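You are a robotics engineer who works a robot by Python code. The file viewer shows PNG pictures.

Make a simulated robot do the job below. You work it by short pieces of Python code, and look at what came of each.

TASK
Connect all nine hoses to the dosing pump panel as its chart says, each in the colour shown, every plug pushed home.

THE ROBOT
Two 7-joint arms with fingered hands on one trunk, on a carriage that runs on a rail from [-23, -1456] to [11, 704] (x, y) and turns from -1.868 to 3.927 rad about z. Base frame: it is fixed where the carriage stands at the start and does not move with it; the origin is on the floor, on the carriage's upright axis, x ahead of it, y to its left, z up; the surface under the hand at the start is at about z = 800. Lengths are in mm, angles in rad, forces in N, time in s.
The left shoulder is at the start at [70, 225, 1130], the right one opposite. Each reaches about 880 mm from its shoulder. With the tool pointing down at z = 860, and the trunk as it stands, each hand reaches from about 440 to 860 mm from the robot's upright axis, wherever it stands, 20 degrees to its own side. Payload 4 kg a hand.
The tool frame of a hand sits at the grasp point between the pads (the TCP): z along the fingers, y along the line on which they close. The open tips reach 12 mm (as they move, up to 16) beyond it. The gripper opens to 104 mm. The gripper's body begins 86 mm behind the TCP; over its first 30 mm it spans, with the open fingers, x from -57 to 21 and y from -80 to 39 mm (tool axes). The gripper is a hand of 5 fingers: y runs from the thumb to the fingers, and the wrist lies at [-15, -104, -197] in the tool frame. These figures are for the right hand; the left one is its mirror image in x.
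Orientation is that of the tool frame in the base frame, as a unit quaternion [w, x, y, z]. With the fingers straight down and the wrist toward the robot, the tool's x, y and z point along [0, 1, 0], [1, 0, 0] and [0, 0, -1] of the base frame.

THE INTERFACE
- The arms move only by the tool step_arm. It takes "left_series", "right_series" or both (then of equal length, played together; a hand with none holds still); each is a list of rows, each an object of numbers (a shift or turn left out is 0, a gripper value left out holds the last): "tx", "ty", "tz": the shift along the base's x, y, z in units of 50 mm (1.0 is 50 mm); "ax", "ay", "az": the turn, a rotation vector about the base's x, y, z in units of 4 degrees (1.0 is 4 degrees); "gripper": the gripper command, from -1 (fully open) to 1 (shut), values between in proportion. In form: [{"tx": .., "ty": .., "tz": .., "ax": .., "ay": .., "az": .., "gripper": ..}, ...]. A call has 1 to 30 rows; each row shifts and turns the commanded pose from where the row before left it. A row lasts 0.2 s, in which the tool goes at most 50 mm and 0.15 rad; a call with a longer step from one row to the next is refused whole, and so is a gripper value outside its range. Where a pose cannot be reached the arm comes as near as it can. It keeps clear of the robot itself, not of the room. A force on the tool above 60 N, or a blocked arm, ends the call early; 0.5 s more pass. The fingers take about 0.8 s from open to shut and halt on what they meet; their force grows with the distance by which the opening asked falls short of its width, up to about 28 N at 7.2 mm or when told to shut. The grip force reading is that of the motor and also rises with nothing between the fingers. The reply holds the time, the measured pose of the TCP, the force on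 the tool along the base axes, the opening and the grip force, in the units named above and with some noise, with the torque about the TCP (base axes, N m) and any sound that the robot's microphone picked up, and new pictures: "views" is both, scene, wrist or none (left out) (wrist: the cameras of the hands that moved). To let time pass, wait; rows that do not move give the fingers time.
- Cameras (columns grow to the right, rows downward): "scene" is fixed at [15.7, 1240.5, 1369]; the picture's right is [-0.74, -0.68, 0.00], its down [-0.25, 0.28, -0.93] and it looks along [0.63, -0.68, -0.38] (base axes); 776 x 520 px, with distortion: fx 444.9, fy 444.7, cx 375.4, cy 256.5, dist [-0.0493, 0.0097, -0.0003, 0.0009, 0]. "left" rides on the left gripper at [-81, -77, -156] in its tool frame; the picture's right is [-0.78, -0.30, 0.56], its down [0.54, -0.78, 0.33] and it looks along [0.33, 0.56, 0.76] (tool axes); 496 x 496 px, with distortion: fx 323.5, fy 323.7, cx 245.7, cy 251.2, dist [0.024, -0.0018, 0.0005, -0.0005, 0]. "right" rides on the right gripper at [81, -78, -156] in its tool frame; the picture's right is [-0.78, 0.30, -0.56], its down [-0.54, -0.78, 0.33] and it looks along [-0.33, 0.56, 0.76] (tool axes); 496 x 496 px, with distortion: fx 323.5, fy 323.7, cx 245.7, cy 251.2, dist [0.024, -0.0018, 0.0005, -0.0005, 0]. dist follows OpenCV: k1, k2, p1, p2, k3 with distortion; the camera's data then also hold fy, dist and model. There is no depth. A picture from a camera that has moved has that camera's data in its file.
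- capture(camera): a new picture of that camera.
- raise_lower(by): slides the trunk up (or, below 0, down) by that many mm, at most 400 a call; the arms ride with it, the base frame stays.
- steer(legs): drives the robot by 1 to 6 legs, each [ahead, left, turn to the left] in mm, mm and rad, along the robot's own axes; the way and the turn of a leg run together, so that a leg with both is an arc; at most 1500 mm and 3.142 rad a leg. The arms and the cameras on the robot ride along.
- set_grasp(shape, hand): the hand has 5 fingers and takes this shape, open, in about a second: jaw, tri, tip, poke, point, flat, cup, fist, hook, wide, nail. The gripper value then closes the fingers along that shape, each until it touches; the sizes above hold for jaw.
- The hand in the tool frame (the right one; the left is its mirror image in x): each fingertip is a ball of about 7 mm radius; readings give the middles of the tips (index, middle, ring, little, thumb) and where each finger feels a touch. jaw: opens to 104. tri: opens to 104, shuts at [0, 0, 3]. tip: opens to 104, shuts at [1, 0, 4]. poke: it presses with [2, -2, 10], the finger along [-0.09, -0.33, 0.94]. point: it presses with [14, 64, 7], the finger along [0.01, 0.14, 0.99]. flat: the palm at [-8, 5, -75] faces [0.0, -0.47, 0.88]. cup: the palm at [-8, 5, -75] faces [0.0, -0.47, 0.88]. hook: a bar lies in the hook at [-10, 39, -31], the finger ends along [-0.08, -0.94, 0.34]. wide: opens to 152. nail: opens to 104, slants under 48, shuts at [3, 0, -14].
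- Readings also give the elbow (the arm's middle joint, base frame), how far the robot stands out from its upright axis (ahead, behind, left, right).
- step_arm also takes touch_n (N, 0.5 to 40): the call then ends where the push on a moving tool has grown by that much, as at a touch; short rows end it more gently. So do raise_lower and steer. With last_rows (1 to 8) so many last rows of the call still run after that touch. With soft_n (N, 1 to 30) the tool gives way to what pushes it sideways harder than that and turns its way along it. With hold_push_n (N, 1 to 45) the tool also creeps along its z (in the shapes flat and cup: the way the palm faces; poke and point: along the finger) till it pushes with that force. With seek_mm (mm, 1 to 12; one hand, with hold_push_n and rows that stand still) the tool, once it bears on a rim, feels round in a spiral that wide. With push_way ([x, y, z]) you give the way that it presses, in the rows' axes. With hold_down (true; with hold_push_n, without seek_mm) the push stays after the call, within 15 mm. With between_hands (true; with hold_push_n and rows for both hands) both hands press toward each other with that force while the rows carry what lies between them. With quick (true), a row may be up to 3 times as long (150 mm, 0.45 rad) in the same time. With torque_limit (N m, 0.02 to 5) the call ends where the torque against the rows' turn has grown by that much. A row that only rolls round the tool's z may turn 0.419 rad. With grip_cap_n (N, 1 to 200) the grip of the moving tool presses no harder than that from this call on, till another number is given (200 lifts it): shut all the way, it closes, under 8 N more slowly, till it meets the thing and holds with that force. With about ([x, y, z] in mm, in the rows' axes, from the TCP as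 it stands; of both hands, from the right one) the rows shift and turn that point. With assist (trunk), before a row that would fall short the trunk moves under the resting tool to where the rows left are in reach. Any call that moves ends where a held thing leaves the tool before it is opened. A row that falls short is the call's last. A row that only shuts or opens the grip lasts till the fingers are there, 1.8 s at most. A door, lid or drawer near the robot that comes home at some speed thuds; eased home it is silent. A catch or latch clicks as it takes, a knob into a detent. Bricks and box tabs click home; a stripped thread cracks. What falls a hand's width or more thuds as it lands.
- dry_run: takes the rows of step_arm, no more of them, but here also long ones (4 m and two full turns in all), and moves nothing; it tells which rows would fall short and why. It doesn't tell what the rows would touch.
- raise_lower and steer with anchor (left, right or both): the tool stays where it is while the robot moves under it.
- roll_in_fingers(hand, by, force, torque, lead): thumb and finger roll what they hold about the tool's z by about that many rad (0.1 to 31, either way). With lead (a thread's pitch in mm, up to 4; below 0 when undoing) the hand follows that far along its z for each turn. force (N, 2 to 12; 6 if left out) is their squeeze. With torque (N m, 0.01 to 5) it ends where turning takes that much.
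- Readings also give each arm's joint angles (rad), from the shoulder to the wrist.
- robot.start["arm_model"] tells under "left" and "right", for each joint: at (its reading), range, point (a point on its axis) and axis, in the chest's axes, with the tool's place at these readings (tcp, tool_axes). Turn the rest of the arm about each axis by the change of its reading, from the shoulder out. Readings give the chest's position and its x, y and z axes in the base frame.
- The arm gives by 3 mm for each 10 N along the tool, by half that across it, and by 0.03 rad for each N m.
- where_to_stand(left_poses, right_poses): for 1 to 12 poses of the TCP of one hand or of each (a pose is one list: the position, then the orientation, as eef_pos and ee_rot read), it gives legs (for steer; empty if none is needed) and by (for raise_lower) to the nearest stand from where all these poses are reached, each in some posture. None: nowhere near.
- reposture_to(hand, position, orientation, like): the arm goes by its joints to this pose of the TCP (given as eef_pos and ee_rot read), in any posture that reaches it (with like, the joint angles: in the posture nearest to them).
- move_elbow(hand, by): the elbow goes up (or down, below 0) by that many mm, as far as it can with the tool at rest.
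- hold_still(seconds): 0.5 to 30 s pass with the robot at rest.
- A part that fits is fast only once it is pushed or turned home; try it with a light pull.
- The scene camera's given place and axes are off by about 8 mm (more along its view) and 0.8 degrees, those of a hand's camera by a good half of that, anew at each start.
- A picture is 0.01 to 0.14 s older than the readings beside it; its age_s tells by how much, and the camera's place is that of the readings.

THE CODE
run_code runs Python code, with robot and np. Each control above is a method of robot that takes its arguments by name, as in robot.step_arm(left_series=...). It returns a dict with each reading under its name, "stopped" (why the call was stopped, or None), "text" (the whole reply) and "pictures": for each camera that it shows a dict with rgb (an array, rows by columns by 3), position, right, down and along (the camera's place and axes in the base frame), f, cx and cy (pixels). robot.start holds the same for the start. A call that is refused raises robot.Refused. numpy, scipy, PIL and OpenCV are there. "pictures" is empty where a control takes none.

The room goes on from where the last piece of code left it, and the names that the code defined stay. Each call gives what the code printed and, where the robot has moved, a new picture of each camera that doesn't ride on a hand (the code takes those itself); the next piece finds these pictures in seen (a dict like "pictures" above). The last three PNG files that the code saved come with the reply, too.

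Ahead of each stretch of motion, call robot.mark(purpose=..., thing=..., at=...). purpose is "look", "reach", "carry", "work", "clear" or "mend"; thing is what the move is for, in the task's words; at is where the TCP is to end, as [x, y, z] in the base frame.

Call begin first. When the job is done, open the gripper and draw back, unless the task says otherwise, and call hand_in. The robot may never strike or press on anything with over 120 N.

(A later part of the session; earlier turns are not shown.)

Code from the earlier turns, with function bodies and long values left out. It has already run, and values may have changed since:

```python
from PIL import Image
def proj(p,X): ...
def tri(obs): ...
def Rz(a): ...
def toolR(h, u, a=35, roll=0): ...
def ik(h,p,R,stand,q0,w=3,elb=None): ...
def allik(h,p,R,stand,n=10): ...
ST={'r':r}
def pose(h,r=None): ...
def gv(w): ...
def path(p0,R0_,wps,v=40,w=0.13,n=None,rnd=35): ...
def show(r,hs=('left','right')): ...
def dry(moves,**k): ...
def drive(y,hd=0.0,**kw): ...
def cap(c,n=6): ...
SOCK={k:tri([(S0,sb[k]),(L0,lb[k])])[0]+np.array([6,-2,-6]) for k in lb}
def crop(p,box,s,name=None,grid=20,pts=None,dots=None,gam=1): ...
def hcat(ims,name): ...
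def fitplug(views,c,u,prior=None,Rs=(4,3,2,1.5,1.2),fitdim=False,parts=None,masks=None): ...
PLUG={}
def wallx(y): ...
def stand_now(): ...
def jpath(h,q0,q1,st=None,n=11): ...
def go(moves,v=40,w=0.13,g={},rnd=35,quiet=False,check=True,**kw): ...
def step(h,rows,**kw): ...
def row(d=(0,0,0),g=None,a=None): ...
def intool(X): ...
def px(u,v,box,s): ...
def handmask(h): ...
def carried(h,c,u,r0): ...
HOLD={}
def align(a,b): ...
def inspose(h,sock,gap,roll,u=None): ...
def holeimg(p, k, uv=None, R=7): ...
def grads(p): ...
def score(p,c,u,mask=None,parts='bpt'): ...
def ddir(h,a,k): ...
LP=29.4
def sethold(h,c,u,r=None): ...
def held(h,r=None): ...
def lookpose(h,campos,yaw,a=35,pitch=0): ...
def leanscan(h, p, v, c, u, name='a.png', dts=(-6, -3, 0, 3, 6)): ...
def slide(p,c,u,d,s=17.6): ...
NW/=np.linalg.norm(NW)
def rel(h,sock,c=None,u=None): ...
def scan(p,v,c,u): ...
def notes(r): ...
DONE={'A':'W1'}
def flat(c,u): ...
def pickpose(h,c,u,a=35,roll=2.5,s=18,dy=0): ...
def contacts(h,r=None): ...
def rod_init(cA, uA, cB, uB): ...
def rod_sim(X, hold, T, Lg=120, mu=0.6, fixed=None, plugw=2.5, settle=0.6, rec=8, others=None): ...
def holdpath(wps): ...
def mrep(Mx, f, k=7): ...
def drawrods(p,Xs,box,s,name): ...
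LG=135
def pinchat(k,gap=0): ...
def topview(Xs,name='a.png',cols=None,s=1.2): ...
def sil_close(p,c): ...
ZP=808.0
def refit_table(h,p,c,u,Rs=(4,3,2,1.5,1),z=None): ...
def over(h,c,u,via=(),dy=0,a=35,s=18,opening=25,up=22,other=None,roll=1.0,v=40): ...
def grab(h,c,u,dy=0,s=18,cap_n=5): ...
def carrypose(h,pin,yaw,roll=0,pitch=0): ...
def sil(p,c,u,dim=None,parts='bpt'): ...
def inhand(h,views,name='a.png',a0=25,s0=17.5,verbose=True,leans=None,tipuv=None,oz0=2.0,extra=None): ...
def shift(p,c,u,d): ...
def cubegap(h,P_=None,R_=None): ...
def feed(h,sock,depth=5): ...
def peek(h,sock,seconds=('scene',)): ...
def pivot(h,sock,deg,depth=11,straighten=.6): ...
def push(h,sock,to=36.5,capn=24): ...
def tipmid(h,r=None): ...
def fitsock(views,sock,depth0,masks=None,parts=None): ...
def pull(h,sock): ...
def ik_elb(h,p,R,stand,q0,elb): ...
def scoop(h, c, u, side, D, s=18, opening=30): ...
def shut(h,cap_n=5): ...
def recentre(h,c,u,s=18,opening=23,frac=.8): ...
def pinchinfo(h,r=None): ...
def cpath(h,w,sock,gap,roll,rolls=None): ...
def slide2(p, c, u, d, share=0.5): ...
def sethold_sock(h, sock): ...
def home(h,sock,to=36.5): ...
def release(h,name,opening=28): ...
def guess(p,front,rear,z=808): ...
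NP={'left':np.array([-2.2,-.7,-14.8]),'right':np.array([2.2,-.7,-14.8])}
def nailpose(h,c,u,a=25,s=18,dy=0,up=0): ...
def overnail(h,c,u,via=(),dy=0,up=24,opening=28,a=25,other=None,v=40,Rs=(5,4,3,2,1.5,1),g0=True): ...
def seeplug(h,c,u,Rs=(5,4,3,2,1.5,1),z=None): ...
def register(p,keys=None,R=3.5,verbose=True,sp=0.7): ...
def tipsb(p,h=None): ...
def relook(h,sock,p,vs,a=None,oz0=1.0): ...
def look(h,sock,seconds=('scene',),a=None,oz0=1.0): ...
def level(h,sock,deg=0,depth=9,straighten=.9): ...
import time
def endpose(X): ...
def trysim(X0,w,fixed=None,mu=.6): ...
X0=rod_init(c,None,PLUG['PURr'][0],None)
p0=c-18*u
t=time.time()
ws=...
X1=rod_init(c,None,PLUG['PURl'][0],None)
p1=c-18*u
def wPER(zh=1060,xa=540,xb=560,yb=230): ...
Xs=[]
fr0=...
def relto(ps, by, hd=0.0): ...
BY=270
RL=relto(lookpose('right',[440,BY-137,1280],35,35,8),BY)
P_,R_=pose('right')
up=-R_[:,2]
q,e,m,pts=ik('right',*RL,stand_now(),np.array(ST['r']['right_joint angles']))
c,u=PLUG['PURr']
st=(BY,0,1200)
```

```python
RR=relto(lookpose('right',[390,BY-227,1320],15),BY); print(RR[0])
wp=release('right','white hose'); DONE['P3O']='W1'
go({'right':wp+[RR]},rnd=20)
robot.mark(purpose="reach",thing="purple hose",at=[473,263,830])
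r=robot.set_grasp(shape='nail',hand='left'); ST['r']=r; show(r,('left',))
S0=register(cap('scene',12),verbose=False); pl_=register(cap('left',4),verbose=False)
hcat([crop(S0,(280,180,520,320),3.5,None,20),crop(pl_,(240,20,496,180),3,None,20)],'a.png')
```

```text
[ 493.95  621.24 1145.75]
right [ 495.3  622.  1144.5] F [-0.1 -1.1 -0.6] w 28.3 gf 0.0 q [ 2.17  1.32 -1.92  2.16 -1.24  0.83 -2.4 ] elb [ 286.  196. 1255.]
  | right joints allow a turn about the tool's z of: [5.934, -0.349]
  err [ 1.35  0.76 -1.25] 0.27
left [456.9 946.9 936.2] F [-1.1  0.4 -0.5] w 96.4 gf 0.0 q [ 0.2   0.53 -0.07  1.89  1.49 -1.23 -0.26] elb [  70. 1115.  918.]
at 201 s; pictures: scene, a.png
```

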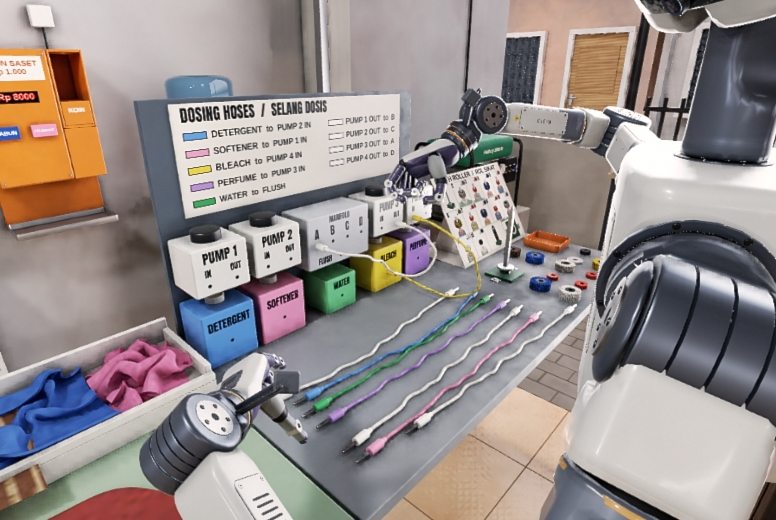

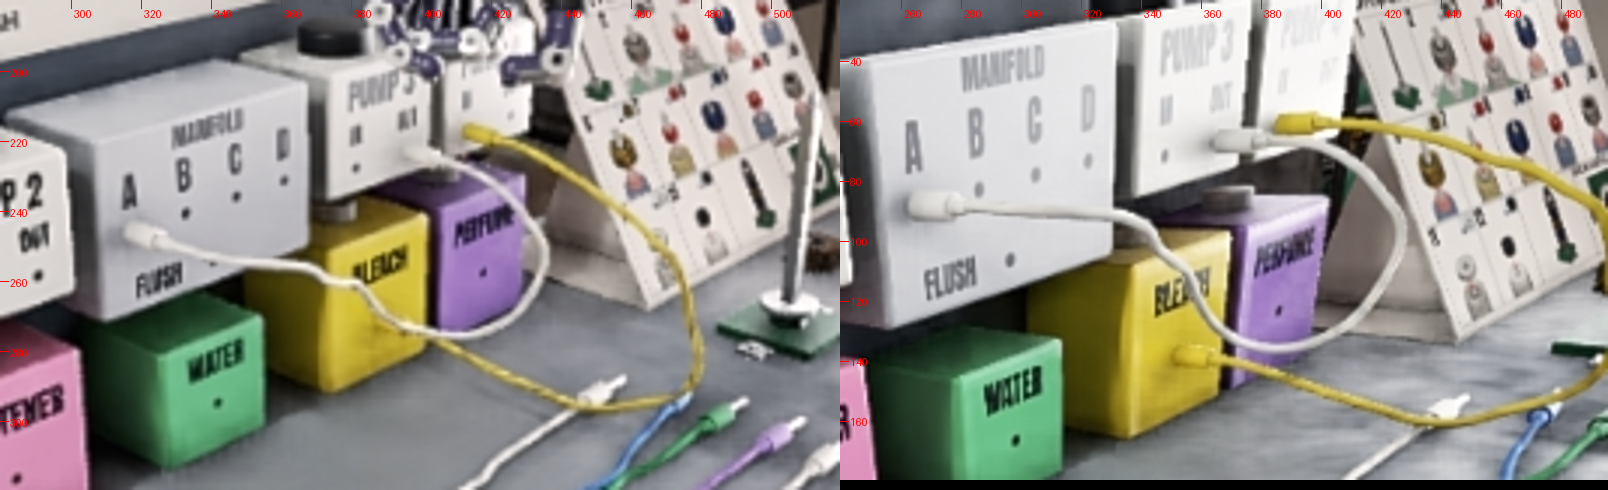

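```python
r=drive(BY,0.0); show(r)
S0=register(cap('scene',12),verbose=False); pl_=register(cap('left',4)); pr_=register(cap('right',4))
for k in ('PURr','W3r','GRNr'):
    c,u=PLUG[k]
    try:
        c,u,i=fitplug([pl_,pr_,S0],c,u,prior=lambda c,u:[(c[2]-ZP)/.1,u[2]/.005]); print(k,c,u,i['rms'],i['n'])
    except Exception as e: print(k,e)
hcat([Image.fromarray(np.clip(p['rgb'],0,255).astype('uint8')).resize((744,744),Image.LANCZOS) for p in (pl_,pr_)],'b.png')
```

```text
[[-52.800594582572, -429.8745957093816, -0.22]] [2.8, 268.5, 0.001]
left [492.3 413.9 937.5] F [-0.3  0.2  0.1] w 97.8 gf 0.1 q [ 0.2   0.53 -0.07  1.89  1.49 -1.23 -0.26] elb [151. 665. 920.]
right [ 459.1   88.3 1145.3] F [-0.7  0.1  0.1] w 28.3 gf 0.0 q [ 2.17  1.32 -1.92  2.16 -1.24  0.83 -2.4 ] elb [ 160. -279. 1255.]
  reg left {'P3I': [-0.1, -0.0], 'P4O': [0.0, 0.0]} [-0.27 -1.23 -0.76 -0.22  0.58 -0.35]
  reg right {'B': [-0.1, -0.1], 'C': [-0.0, 0.0], 'D': [-0.0, 0.0], 'FL': [-0.0, 0.0], 'P3I': [-0.1, -0.1], 'P4O': [0.2, 0.0], 'WAT': [-0.2, 0.1], 'PER': [0.0, -0.0], 'P1I': [0.2, 0.0], 'P1O': [0.2, 0.0], 'P2I': [0.1, -0.0], 'P2O': [-0.2, -0.2]} [-0.19 -0.95 -1.06 -0.14  0.41  1.32]
PURr [472.84 244.17 808.03] [-0.03 -1.   -0.  ] [0.23, 0.29, 0.25] [47, 43, 48]
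W3r [430.57 251.55 808.03] [ 0.02 -1.   -0.  ] [0.24, 0.38, 0.2] [49, 44, 48]
GRNr [521.82 244.1  808.  ] [-0.02 -1.   -0.  ] [0.34, 0.26, 0.27] [46, 48, 23]
at 210 s; pictures: scene, b.png
```

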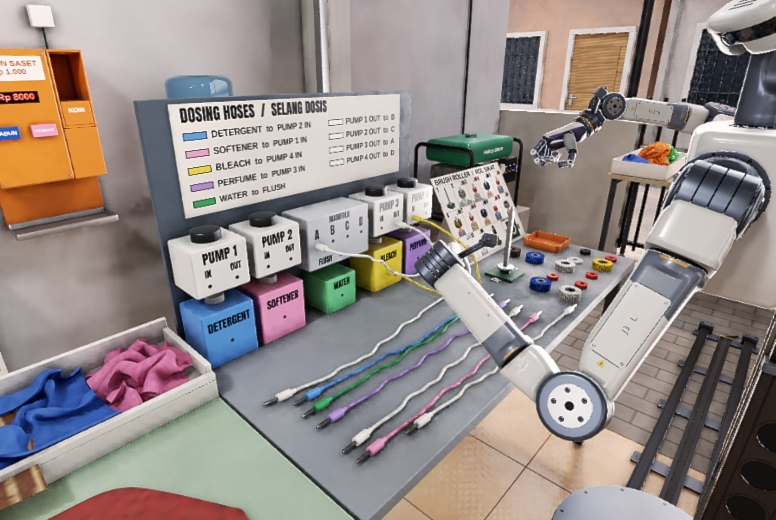

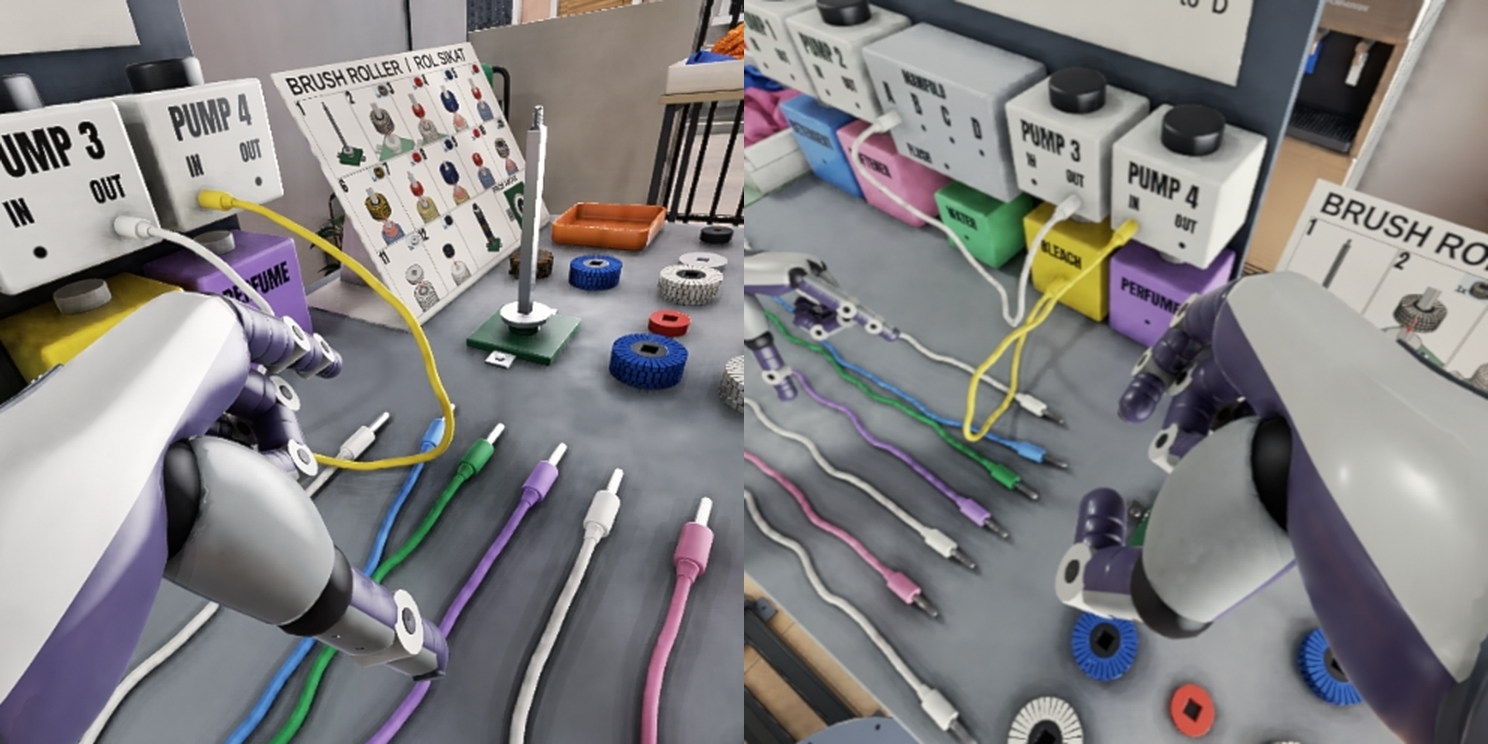

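```python
def widepose(h,c,u,dy=0,up=0,a=25,s=18):
    uh=np.array([u[0],u[1],0.]);uh/=np.linalg.norm(uh); R=toolR(h,uh,a,0.5); return c-s*uh+dy*R[:,1]+[0,0,up]-R@np.array([NP[h][0],-.7,3.]),R
c,u=np.array([472.84,244.17,808.03]),np.array([-.03,-1,0]); u/=np.linalg.norm(u)
robot.mark(purpose="reach",thing="purple hose",at=(c-18*u).round().tolist())
tg=widepose('left',c,u,3.5,26)
go({'left':[(tg[0]+[-12,25,55],tg[1]),tg]},g={'left':50})
c,u,p=seeplug('left',c,u); print(ST['r']['left_fingertips'])
pr_=register(cap('right',4),verbose=False); m=proj(pr_,c); crop(pr_,(m[0]-90,m[1]-90,m[0]+60,m[1]+60),5,'b.png',20)
```

```text
left [477.1 265.6 834.8] F [-0.2  0.1  0.4] w 49.7 gf 0.0 q [ 0.18  0.2  -0.59  2.03  0.19 -1.3   0.81] elb [155. 551. 876.]
  | left joints allow a turn about the tool's z of: [4.014, -0.698]
  err [-0.59  0.3  -0.98] 0.27
plug [472.73 244.78 808.  ] [-0.03 -1.    0.  ] yaw -92.0 [0.23] [65] tips [509.29 268.42 845.76] [444.26 271.61 846.66]
[[-0.8, 32.2, -12.2], [9.3, -4.3, -46.2], [25.4, -7.8, -54.3], [35.6, -7.7, -62.1], [-0.1, -32.9, -13.1]]
at 212 s; pictures: scene, a.png, b.png
```

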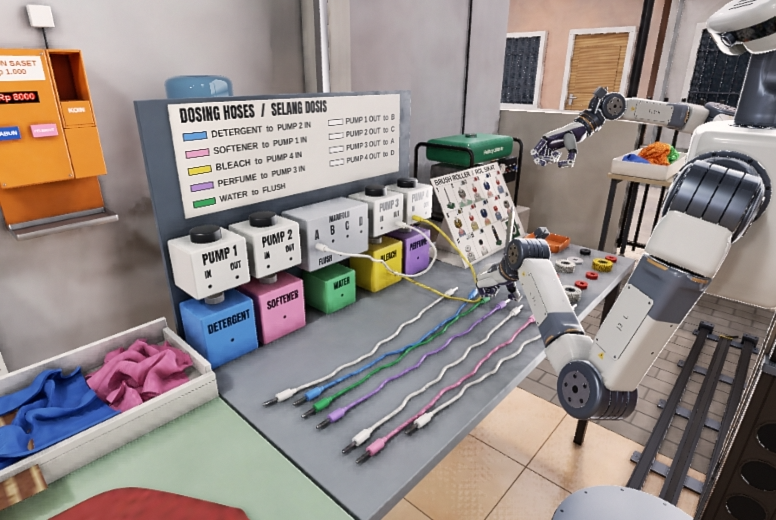

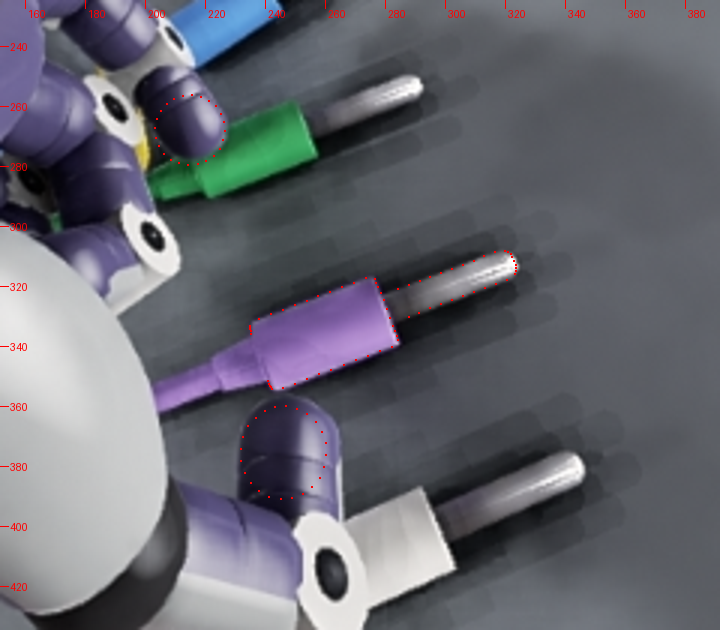

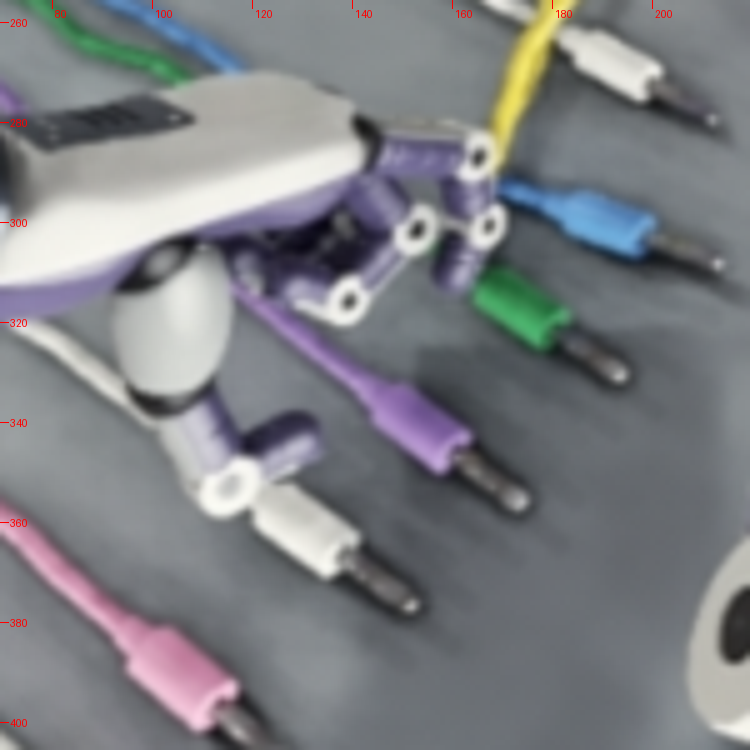

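```python
P_,R_=pose('left'); T=tipsb(p)
for n,a,b in [('thumb tip',(246,375),(129.5,342.5)),('thumb IP',(262,415.5),(115.5,352.5)),('index tip',(215,267),(160.5,310.5)),('index DIP',(209.5,237),(167,300.5)),('mid DIP',(202,303),(139.5,315.5)),('mid PIP',(189.5,260),(152.5,301))]:
    X=tri([(p,a),(pr_,b)]); X=X[0] if isinstance(X,tuple) else X
    print(n,np.round(X,1),'tool',np.round(R_.T@(X-P_),1))
print(T)
```

```text
thumb tip [446.4 272.3 841.4] tool [  2.4 -30.9  -8.3]
thumb IP [423.9 269.6 859.9] tool [ -8.5 -53.5 -23.4]
index tip [510.4 268.  844.3] tool [ -0.9  33.2 -10.3]
index DIP [525.2 264.7 855.8] tool [ -8.3  48.  -19.6]
mid DIP [482.4 279.7 861.7] tool [  1.5   4.7 -30.5]
mid PIP [510.6 279.5 862. ] tool [  2.   32.9 -31.2]
[[509.29 268.42 845.76]
 [473.75 293.19 872.48]
 [470.86 311.31 873.01]
 [471.4  323.84 875.75]
 [444.26 271.61 846.66]]
at 212 s; pictures: none, as the robot has not moved
```

```python
def scoop2(h,c,u,side,D,s=18,opening=22,pre=True):
    r=ST['r'];P_,R_=pose(h); ey=R_[:,1]*[1,1,0];ey/=np.linalg.norm(ey); uh=np.array([u[0],u[1],0]);uh/=np.linalg.norm(uh)
    half=opening/2+6.5; mid0=P_+R_@np.array([(2 if h=='right' else -2),-.7,-14.5]); base=c-s*uh; base[2]=808
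    if D>0:
        o=-side*(half-15.5); wp=[(o,20),(o-side*1.0,14),(o-side*min(3.5,D*.4),9),(o-side*(1.5+D*.6),6),(o-side*D,4),(o-side*D,2.5)]
    else: wp=[(0,16),(0,10),(0,5),(0,2.5)]
    pts_=[mid0]+[base+a*ey+[0,0,z] for a,z in wp]
    if np.linalg.norm(pts_[1]-pts_[0])>12: pts_.insert(1,(pts_[0]+pts_[1])/2)
    rows=[row(b-a) for a,b in zip(pts_[:-1],pts_[1:])]; rows[0]['gripper']=gv(opening)
    rows+=[row((0,0,-1.7))]*4
    r=step(h,rows,touch_n=3); contacts(h); return r
scoop2('left',c,u,-1,8)
p=register(cap('left',4),verbose=False); pr_=register(cap('right',4),verbose=False)
m=proj(p,c); m2=proj(pr_,c); hcat([crop(p,(m[0]-110,m[1]-100,m[0]+90,m[1]+100),3.5,None,20),crop(pr_,(m2[0]-70,m2[1]-70,m2[0]+50,m2[1]+50),5.8,None,20)],'a.png')
```

```text
tips [499.6 260.9 818.4] [459.6 261.2 820.2] touch [[516.8, 265.6, 819.9], None, None, None, None] F [-0.6, 0.0, 1.5] w 23.8 gf 0.1 ["stopped in row 6 (left hand): the force on the tool changed by as much as was asked; the commanded pose now lies on the row's line, as far along as the tool got"]
at 215 s; pictures: scene, a.png
```

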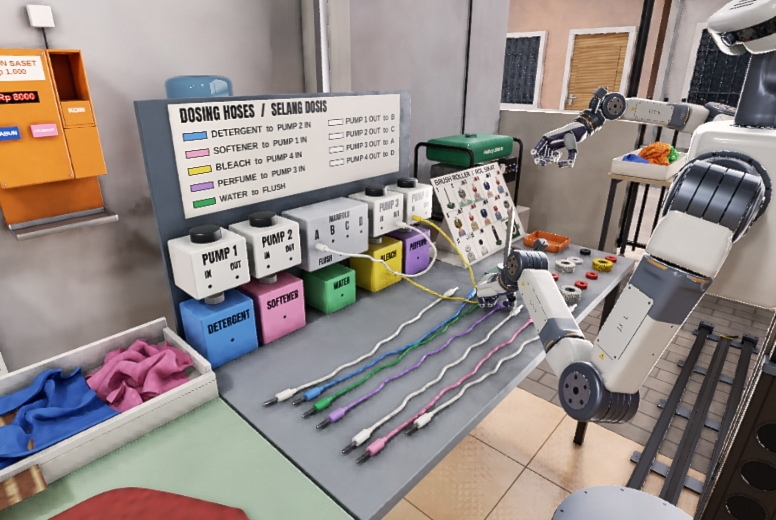

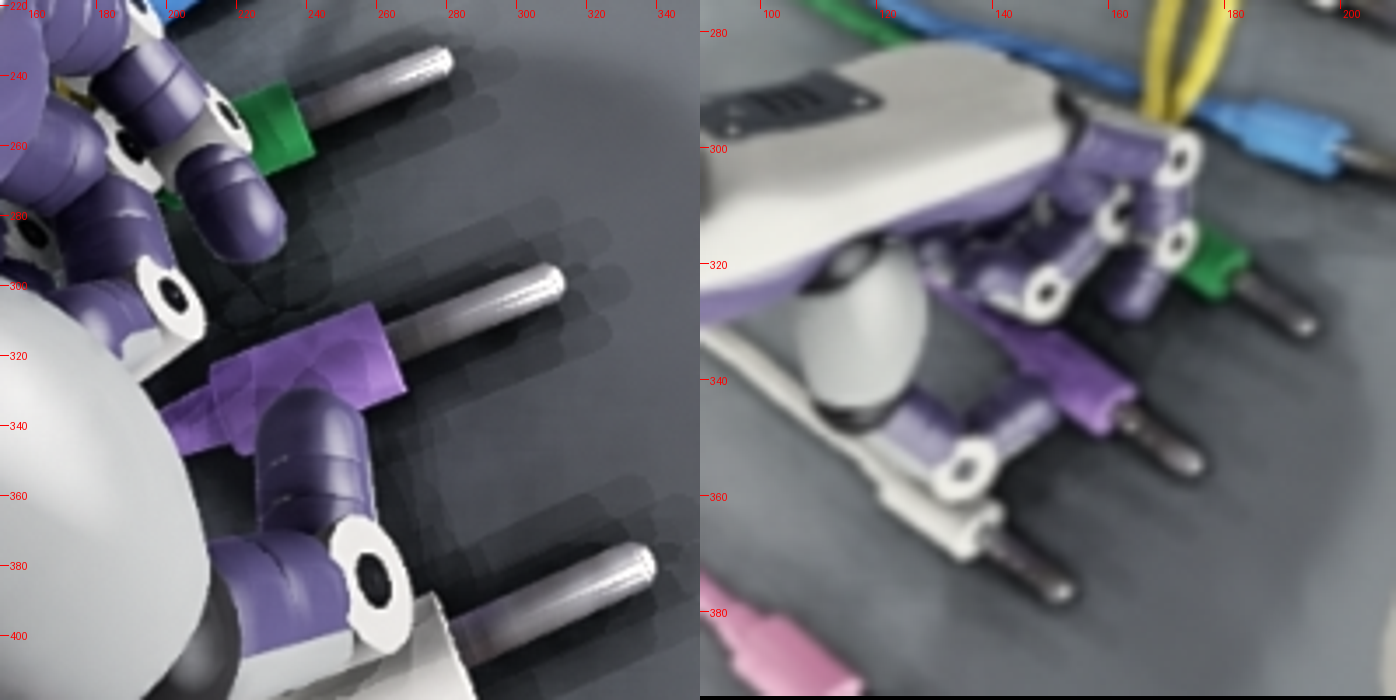

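```python
h='left'
r=step(h,[row((-3.5,0,0),g=0),row(g=0)],grip_cap_n=3,hold_push_n=2,push_way=[0,0,-1]); contacts(h)
p=register(cap('left',4),verbose=False); pr_=register(cap('right',4),verbose=False)
m=proj(p,c); m2=proj(pr_,c); hcat([crop(p,(m[0]-110,m[1]-100,m[0]+90,m[1]+100),3.5,None,20),crop(pr_,(m2[0]-70,m2[1]-70,m2[0]+50,m2[1]+50),5.8,None,20)],'a.png')
```

```text
tips [487.1 259.9 818.4] [463.3 262.2 818.8] touch [[481.9, 262.7, 810.7], None, None, None, [468.0, 263.1, 809.8]] F [-0.3, 0.2, 0.6] w 8.0 gf 2.5 []
at 216 s; pictures: scene, a.png
```

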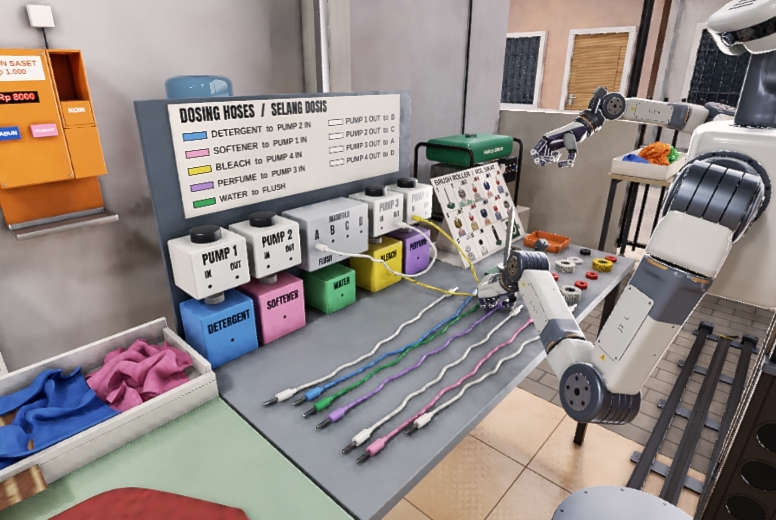

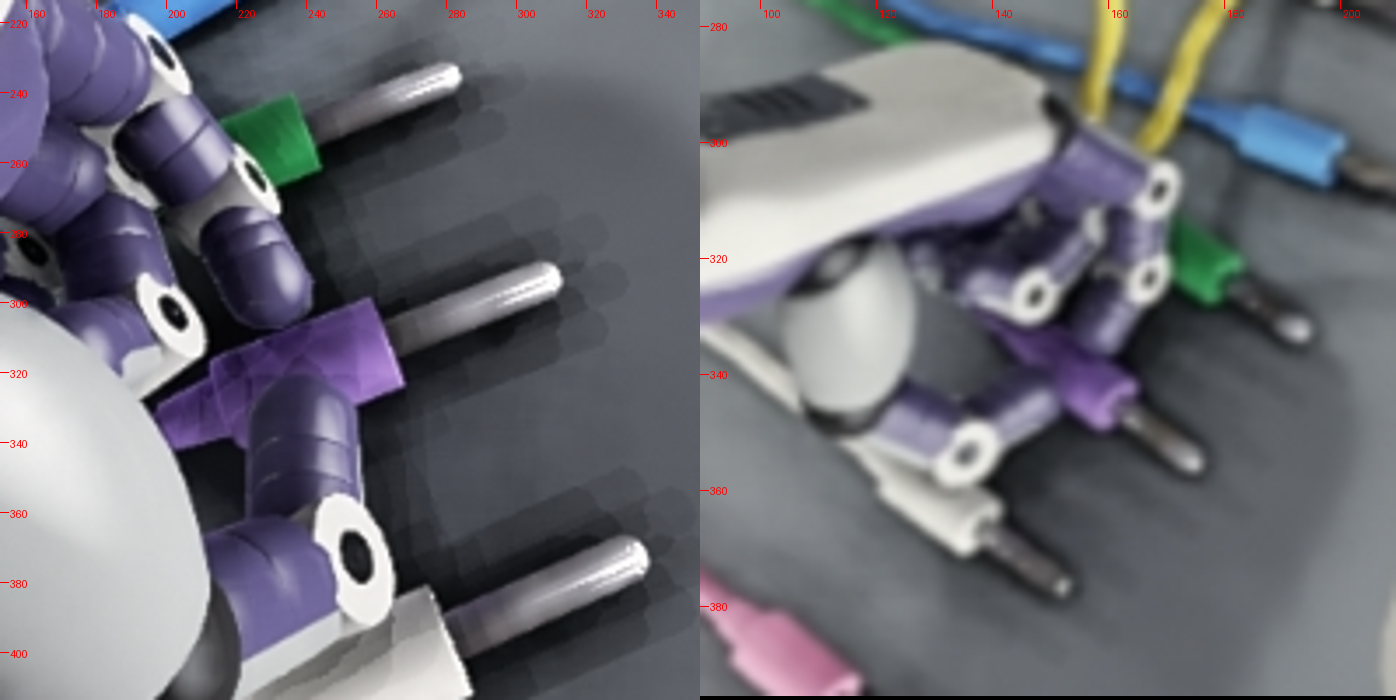

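```python
robot.mark(purpose="reach",thing="purple hose",at=[477,205,800])
uu=np.array([.04,-1,0])
r=step(h,[row(6*uu+[0,0,.6]),row(14*uu),row(16*uu),row(12*uu),row(5*uu)]); contacts(h)
c2=c+53*uu+[2,0,0]; c2,u2,p=seeplug(h,c2,u)
```

```text
tips [483.3 225.5 821.3] [466.8 227.8 821.5] touch [None, None, None, None, None] F [-0.5, 0.8, -0.9] w 3.3 gf 3.2 ['stopped in row 5 (left hand): the held thing left the tool; the commanded pose is now the measured one']
plug [475.74 192.02 808.  ] [-0.02 -1.    0.  ] yaw -91.3 [0.76] [2] tips [482.71 224.66 820.17] [466.29 227.04 820.41]
at 217 s; pictures: scene, a.png
```

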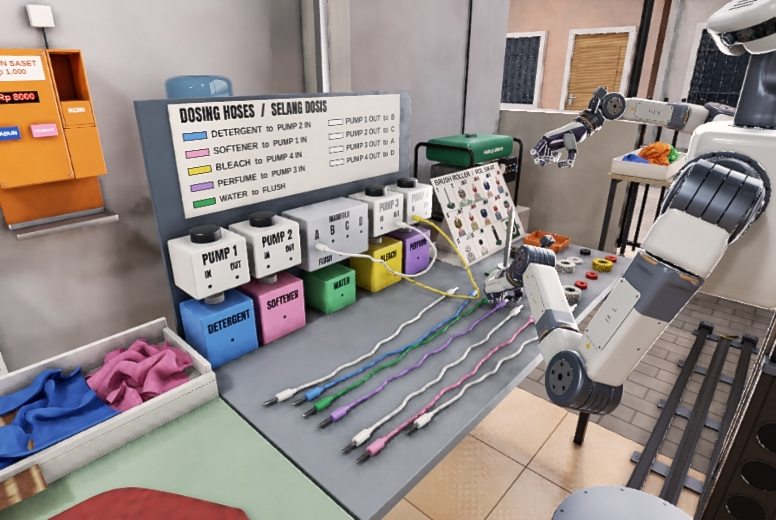

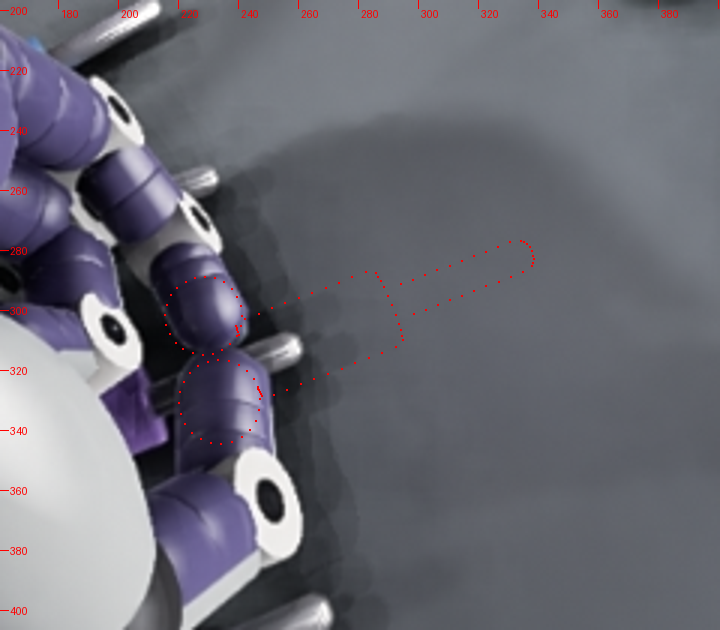

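```python
robot.mark(purpose="mend",thing="purple hose",at=[473,263,820])
def tiprows(h,pts,g=None,maxd=16):
    m=tipmid(h); P=[m]+[np.array(x,float) for x in pts]; rows=[]
    for a,b in zip(P[:-1],P[1:]):
        n=int(np.ceil(np.linalg.norm(b-a)/maxd)); rows+=[row((b-a)/n) for _ in range(n)]
    if g is not None: rows[0]['gripper']=gv(g)
    return rows
rows=tiprows(h,[(468,233,829),(440,262,829),(432,269,826),(431,270,820.5),(424,270,819),(416,270,819),(408,270,819),(411,269,824),(420,268,830),(462,264,830),(472,263,828)],g=22,maxd=22)
r=step(h,rows); contacts(h)
c,u,p=seeplug(h,c,u); pr_=register(cap('right',4),verbose=False); m2=proj(pr_,c); crop(pr_,(m2[0]-70,m2[1]-60,m2[0]+60,m2[1]+80),5,'b.png',20)
```

```text
tips [491.9 261.9 823.9] [455.3 264.8 824.8] touch [None, None, None, None, None] F [0.4, -0.6, -0.4] w 21.4 gf 0.0 []
plug [475.92 247.57 808.  ] [-0.02 -1.    0.  ] yaw -91.1 [0.39] [38] tips [491.84 261.57 823.9 ] [455.23 264.41 824.75]
at 220 s; pictures: scene, a.png, b.png
```

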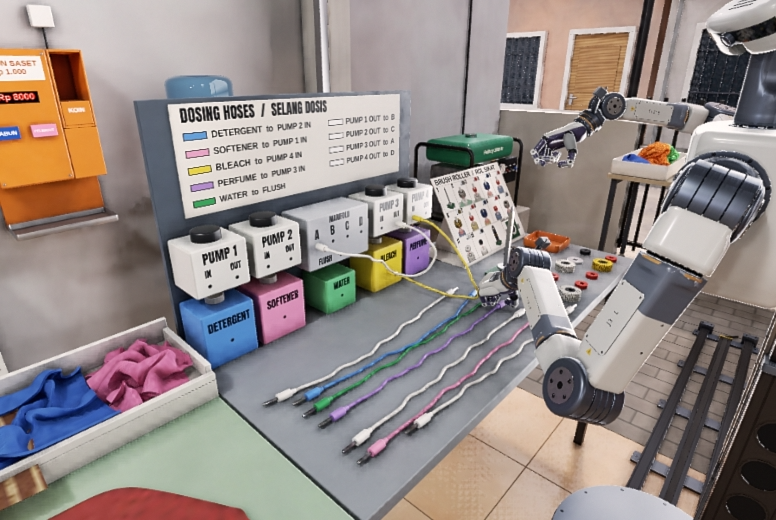

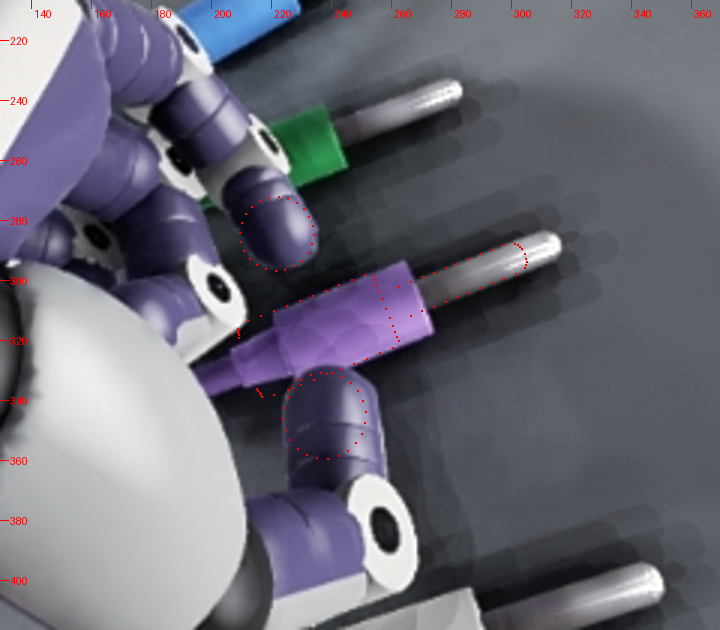

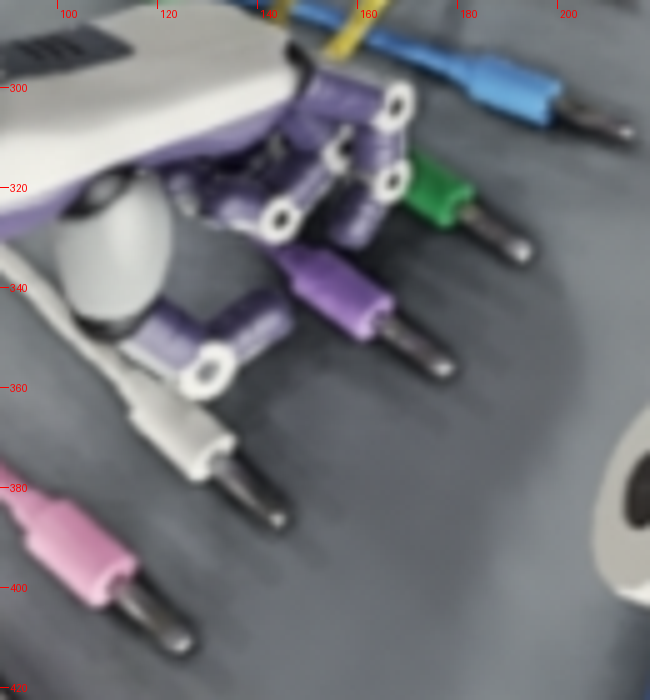

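```python
c,u,i=refit_table(h,p,c+6*u,u,(4,3,2,1.5,1)); print(c,u,i)
robot.mark(purpose="reach",thing="purple hose",at=(c-18*u).round().tolist())
b=c-18*u+[-1,0,0]
rows=tiprows(h,[b+[0,0,11],b+[0,0,6],b+[0,0,3]])+[row((0,0,-1.7))]*4
r=step(h,rows,touch_n=3); contacts(h); print(tipmid(h))
```

```text
[475.76 240.56 808.  ] [-0.02 -1.    0.  ] {'rms': [0.25], 'n': [61], 'dim': array([], dtype=float64)}
  tips [494.5 257.7 809. ] [457.9 260.4 809.9] touch [None, [479.3, 275.0, 812.6], None, None, None] F [-0.9, 0.3, 1.2] w 22.2 gf 0.1 ["stopped in row 7 (left hand): the force on the tool changed by as much as was asked; the commanded pose now lies on the row's line, as far along as the tool got"]
[476.18 259.04 809.47]
at 223 s; pictures: scene
```

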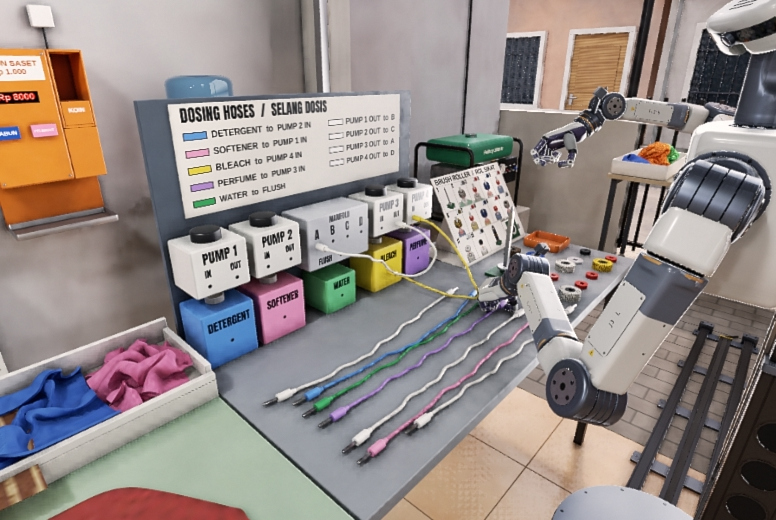

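```python
shut(h); print(tipmid(h))
def lift(h,u,dz=(4,7,9,10),fw=(0,2,4,6),capn=14):
    uh=np.array([u[0],u[1],0.]); r=step(h,[row(a*uh+[0,0,z]) for a,z in zip(fw,dz)],grip_cap_n=capn); contacts(h); return r
robot.mark(purpose="carry",thing="purple hose",at=pinchat('P3I',41).round().tolist())
if tipmid(h)[2]<811.5:
    lift(h,u); p=register(cap(h,4),verbose=False); c,u=inhand(h,[p],a0=23,oz0=1.0); sethold(h,c,u,p['r']); pinchinfo(h)
```

```text
tips [487.7 257.4 807.2] [462.5 259.1 808.8] touch [[485.6, 256.9, 805.6], None, None, None, [468.8, 258.3, 808.5]] F [0.4, -1.0, 2.5] w 10.5 gf 4.9 []
[475.1  258.25 807.96]
  tips [487.5 244.6 836. ] [464.  248.1 838.6] touch [[484.5, 245.7, 836.2], None, None, None, [468.5, 247.4, 837.5]] F [-1.8, 0.6, 0.1] w 8.5 gf 6.3 []
  alts [(90.1, 21.5, 1.1), (90.1, 21.5, 1.1), (90.1, 21.5, 1.1), (89.8, 22.2, 0.2), (89.8, 22.2, 0.3), (88.9, 22.8, -0.5)]
tip [473.59 198.49 839.1 ] pitch 3.6 yaw -94.2 | lean,skew,grip,oy,oz [21.54 -2.3  18.26  1.44  1.06]
  pinch: out [-0.2  1.1] tips [ -4.1  10.5 -12.9] [ -2.7 -13.2 -16.2] w 8.5 gf 6.3
at 226 s; pictures: scene, a.png
```

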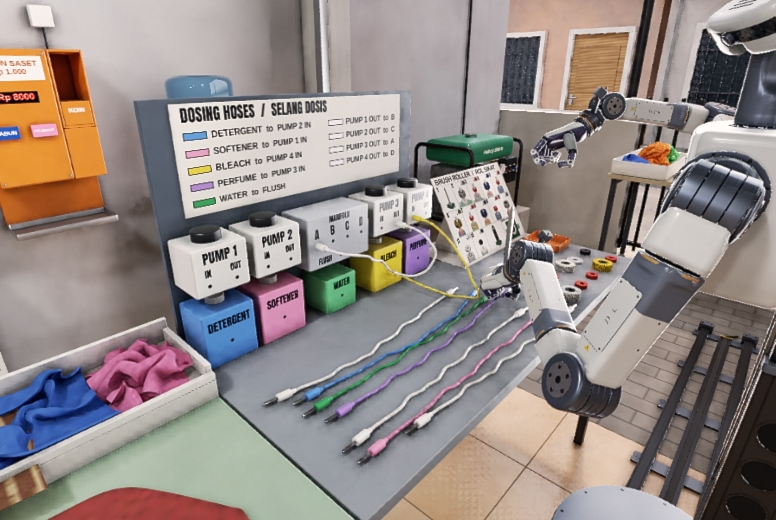

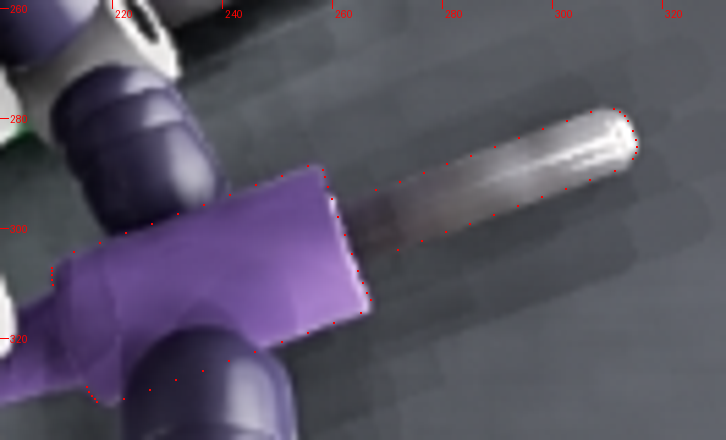

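```python
c,u=held(h); pin=c-18*u
w=[([468,245,930],-82,18),([520,305,1030],-42,22),([640,385,1020],-4,10)]
X1=rod_init(c,None,PLUG['PURl'][0]+[0,-12,0],None)
X,fr=trysim(X1,[(pin,-94,3)]+w+[(pinchat('P3I',41),0,0)])
wp=cpath(h,w,'P3I',13,5); dry({h:wp},v=32)
q=np.array(ST['r'][h+'_joint angles'])
for P_,R_ in path(*pose(h),wp,v=80,w=.26)[1:]:
    q,e,m,pts=ik(h,P_,R_,stand_now(),q); print(P_.round(),q,'e %.1f m %.2f'%(e,m),'elb',pts[3].round(),'wr',pts[5].round())
```

```text
(array([491., 802., 804.]), 87) yaw max 14.5 end -8.8 | pitch max 34.5 end -34.0 [ -4.  -9. -14.  -9.  -7.  -9.  -9.] [-14. -19. -25. -29. -30. -33. -34.]
18 rows: every row is in reach
left fingertips at the last pose, as now bent (base frame): [[715.0, 403.0, 985.0], [686.0, 392.0, 1025.0], [669.0, 390.0, 1025.0], [656.0, 388.0, 1026.0], [714.0, 379.0, 990.0]]
[474. 242. 856.] [ 0.54  0.48 -1.05  2.06  0.26 -1.21  1.44] e 0.0 m 0.45 elb [242. 635. 944.] wr [ 367.  350. 1020.]
[473. 243. 917.] [ 0.52  0.47 -0.96  2.2   0.21 -1.33  1.62] e 0.0 m 0.31 elb [239. 631. 940.] wr [ 348.  356. 1065.]
[489. 261. 954.] [ 0.5   0.38 -0.87  2.25  0.09 -1.54  1.72] e 0.0 m 0.26 elb [241. 603. 929.] wr [ 341.  349. 1097.]
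[507. 282. 987.] [ 0.41  0.14 -0.69  2.26 -0.15 -1.73  1.61] e 0.0 m 0.25 elb [222. 528. 900.] wr [ 342.  337. 1127.]
[ 530.  303. 1014.] [ 0.41 -0.05 -0.6   2.21 -0.4  -1.84  1.54] e 0.0 m 0.16 elb [225. 465. 900.] wr [ 357.  322. 1155.]
[ 568.  331. 1014.] [ 0.49 -0.14 -0.52  2.04 -0.54 -1.9   1.57] e 0.0 m 0.10 elb [247. 436. 916.] wr [ 404.  309. 1165.]
[ 608.  359. 1010.] [ 0.59 -0.2  -0.43  1.83 -0.66 -1.95  1.64] e 0.0 m 0.06 elb [276. 418. 940.] wr [ 464.  300. 1171.]
[ 653.  383. 1002.] [ 0.74 -0.22 -0.36  1.54 -0.69 -1.97  1.75] e 0.0 m 0.04 elb [312. 412. 974.] wr [ 536.  297. 1172.]
[695. 389. 983.] [ 0.91 -0.16 -0.39  1.23 -0.51 -1.96  1.88] e 0.0 m 0.05 elb [ 350.  430. 1014.] wr [ 601.  299. 1165.]
[718. 391. 973.] [ 1.55  0.17 -1.7   1.04  1.02 -1.71  2.6 ] e 0.0 m 0.30 elb [ 413.  530. 1197.] wr [ 634.  301. 1160.]
at 226 s; pictures: scene
```

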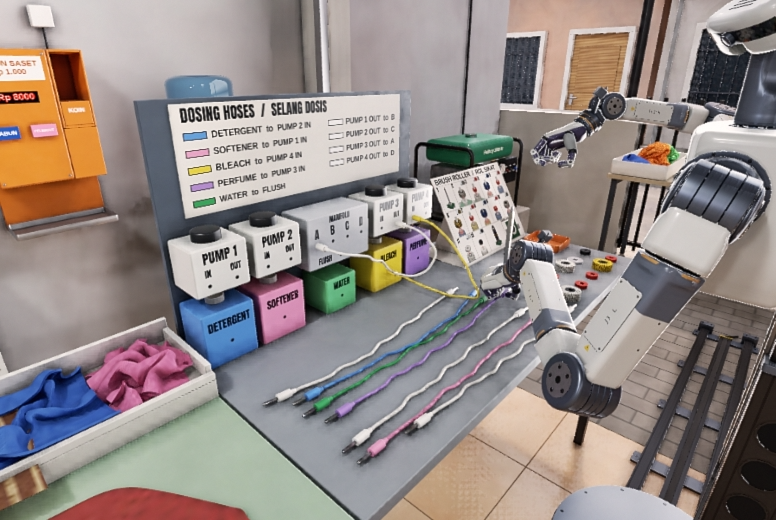

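```python
go({h:wp},v=32,g={h:0},grip_cap_n=14); pinchinfo(h)
p,vs,c,u,ds=look(h,'P3I',('scene',))
```

```text
left [716.6 390.2 971.9] F [-1.1  0.  -1. ] w 8.2 gf 6.2 q [ 1.02 -0.13 -0.46  1.04 -0.35 -1.93  1.97] elb [ 367.  439. 1042.]
  | left_touch: [[-3.7, 6.3, -12.8], -, -, -, [-1.5, -8.9, -13.6]]
  | left joints allow a turn about the tool's z of: [4.189, -0.873]
  err [-1.29 -1.2  -1.16] 0.19
  pinch: out [1.  1.2] tips [ -3.6  10.8 -13.9] [ -1.4 -13.5 -14.9] w 8.2 gf 6.2
  reg left {'B': [-0.1, -0.1], 'C': [0.1, 0.1], 'D': [0.1, -0.0], 'FL': [-0.2, 0.0], 'P3I': [0.0, -0.0]} [-0.18  0.01 -0.7  -0.5  -0.38 -1.53]
[('scene', 12, None)]
  alts [(85.8, 20.8, 0.8), (75.4, 20.7, 0.4), (74.0, 20.9, -0.1), (73.0, 20.5, 0.1), (72.5, 15.4, -0.8), (72.4, 15.4, -0.8)]
tip [762.82 392.22 985.24] pitch 0.5 yaw 2.1 | lean,skew,grip,oy,oz [20.79  0.6  19.96  0.5   0.77]
rel [-13.88   0.43  -1.3 ] [2.96 0.55]
scan -7.6 [33 31 24 16 15 17 14 17 20 22 24 26 25 23 22 24 24]
at 231 s; pictures: scene, a.png
```

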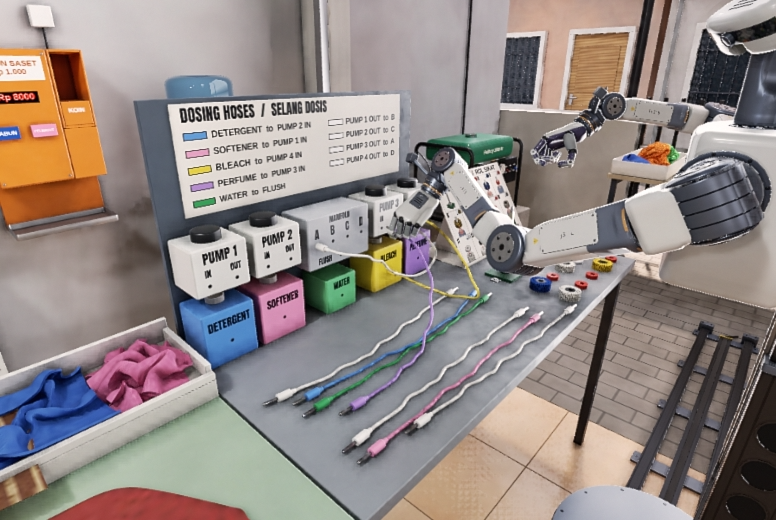

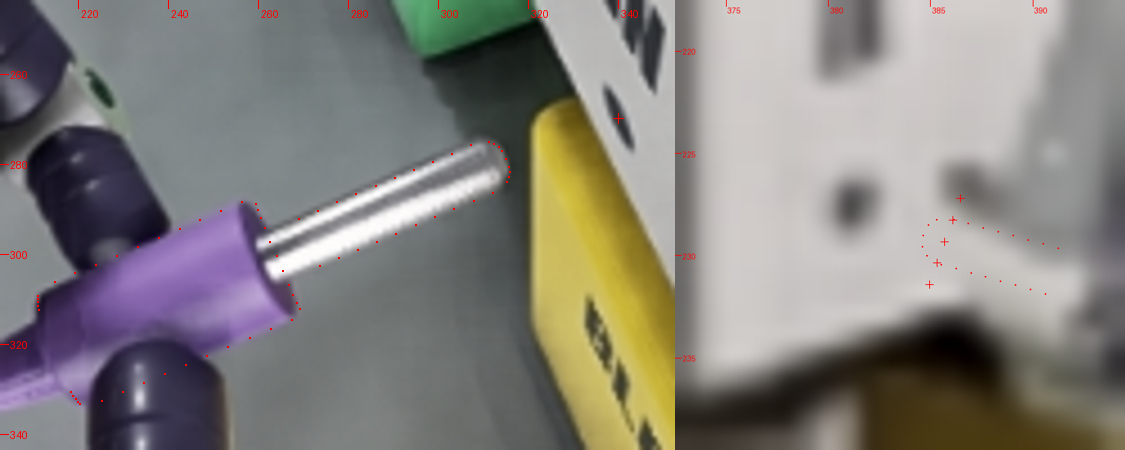

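```python
v=vs[0]; pr_=register(cap('right',6)); m=proj(v,c); m2=proj(pr_,c); print(m2)
hcat([crop(v,(372,205,422,250),14,None,10,[proj(v,SOCK['P3I']),proj(v,SOCK['P3O'])],sil(v,c,u,None,'bpt')[0]),crop(pr_,(m2[0]-45,m2[1]-45,m2[0]+45,m2[1]+45),7,None,10,proj(pr_,SOCK['P3I']),sil(pr_,c,u,None,'bpt')[0])],'a.png')
crop(S0,(372,205,422,250),14,'b.png',10,[proj(v,SOCK['P3I']),proj(v,SOCK['P3O'])])
```

```text
reg right {'P3I': [-0.1, -0.1], 'P4O': [0.1, 0.0], 'WAT': [-0.2, 0.0], 'PER': [-0.0, -0.1], 'P1I': [0.1, 0.0], 'P1O': [0.1, 0.0], 'P2I': [-0.0, -0.1]} [-1.02  0.15 -0.35  0.19  0.08  1.73]
[177.29 134.22]
at 231 s; pictures: a.png, b.png
```

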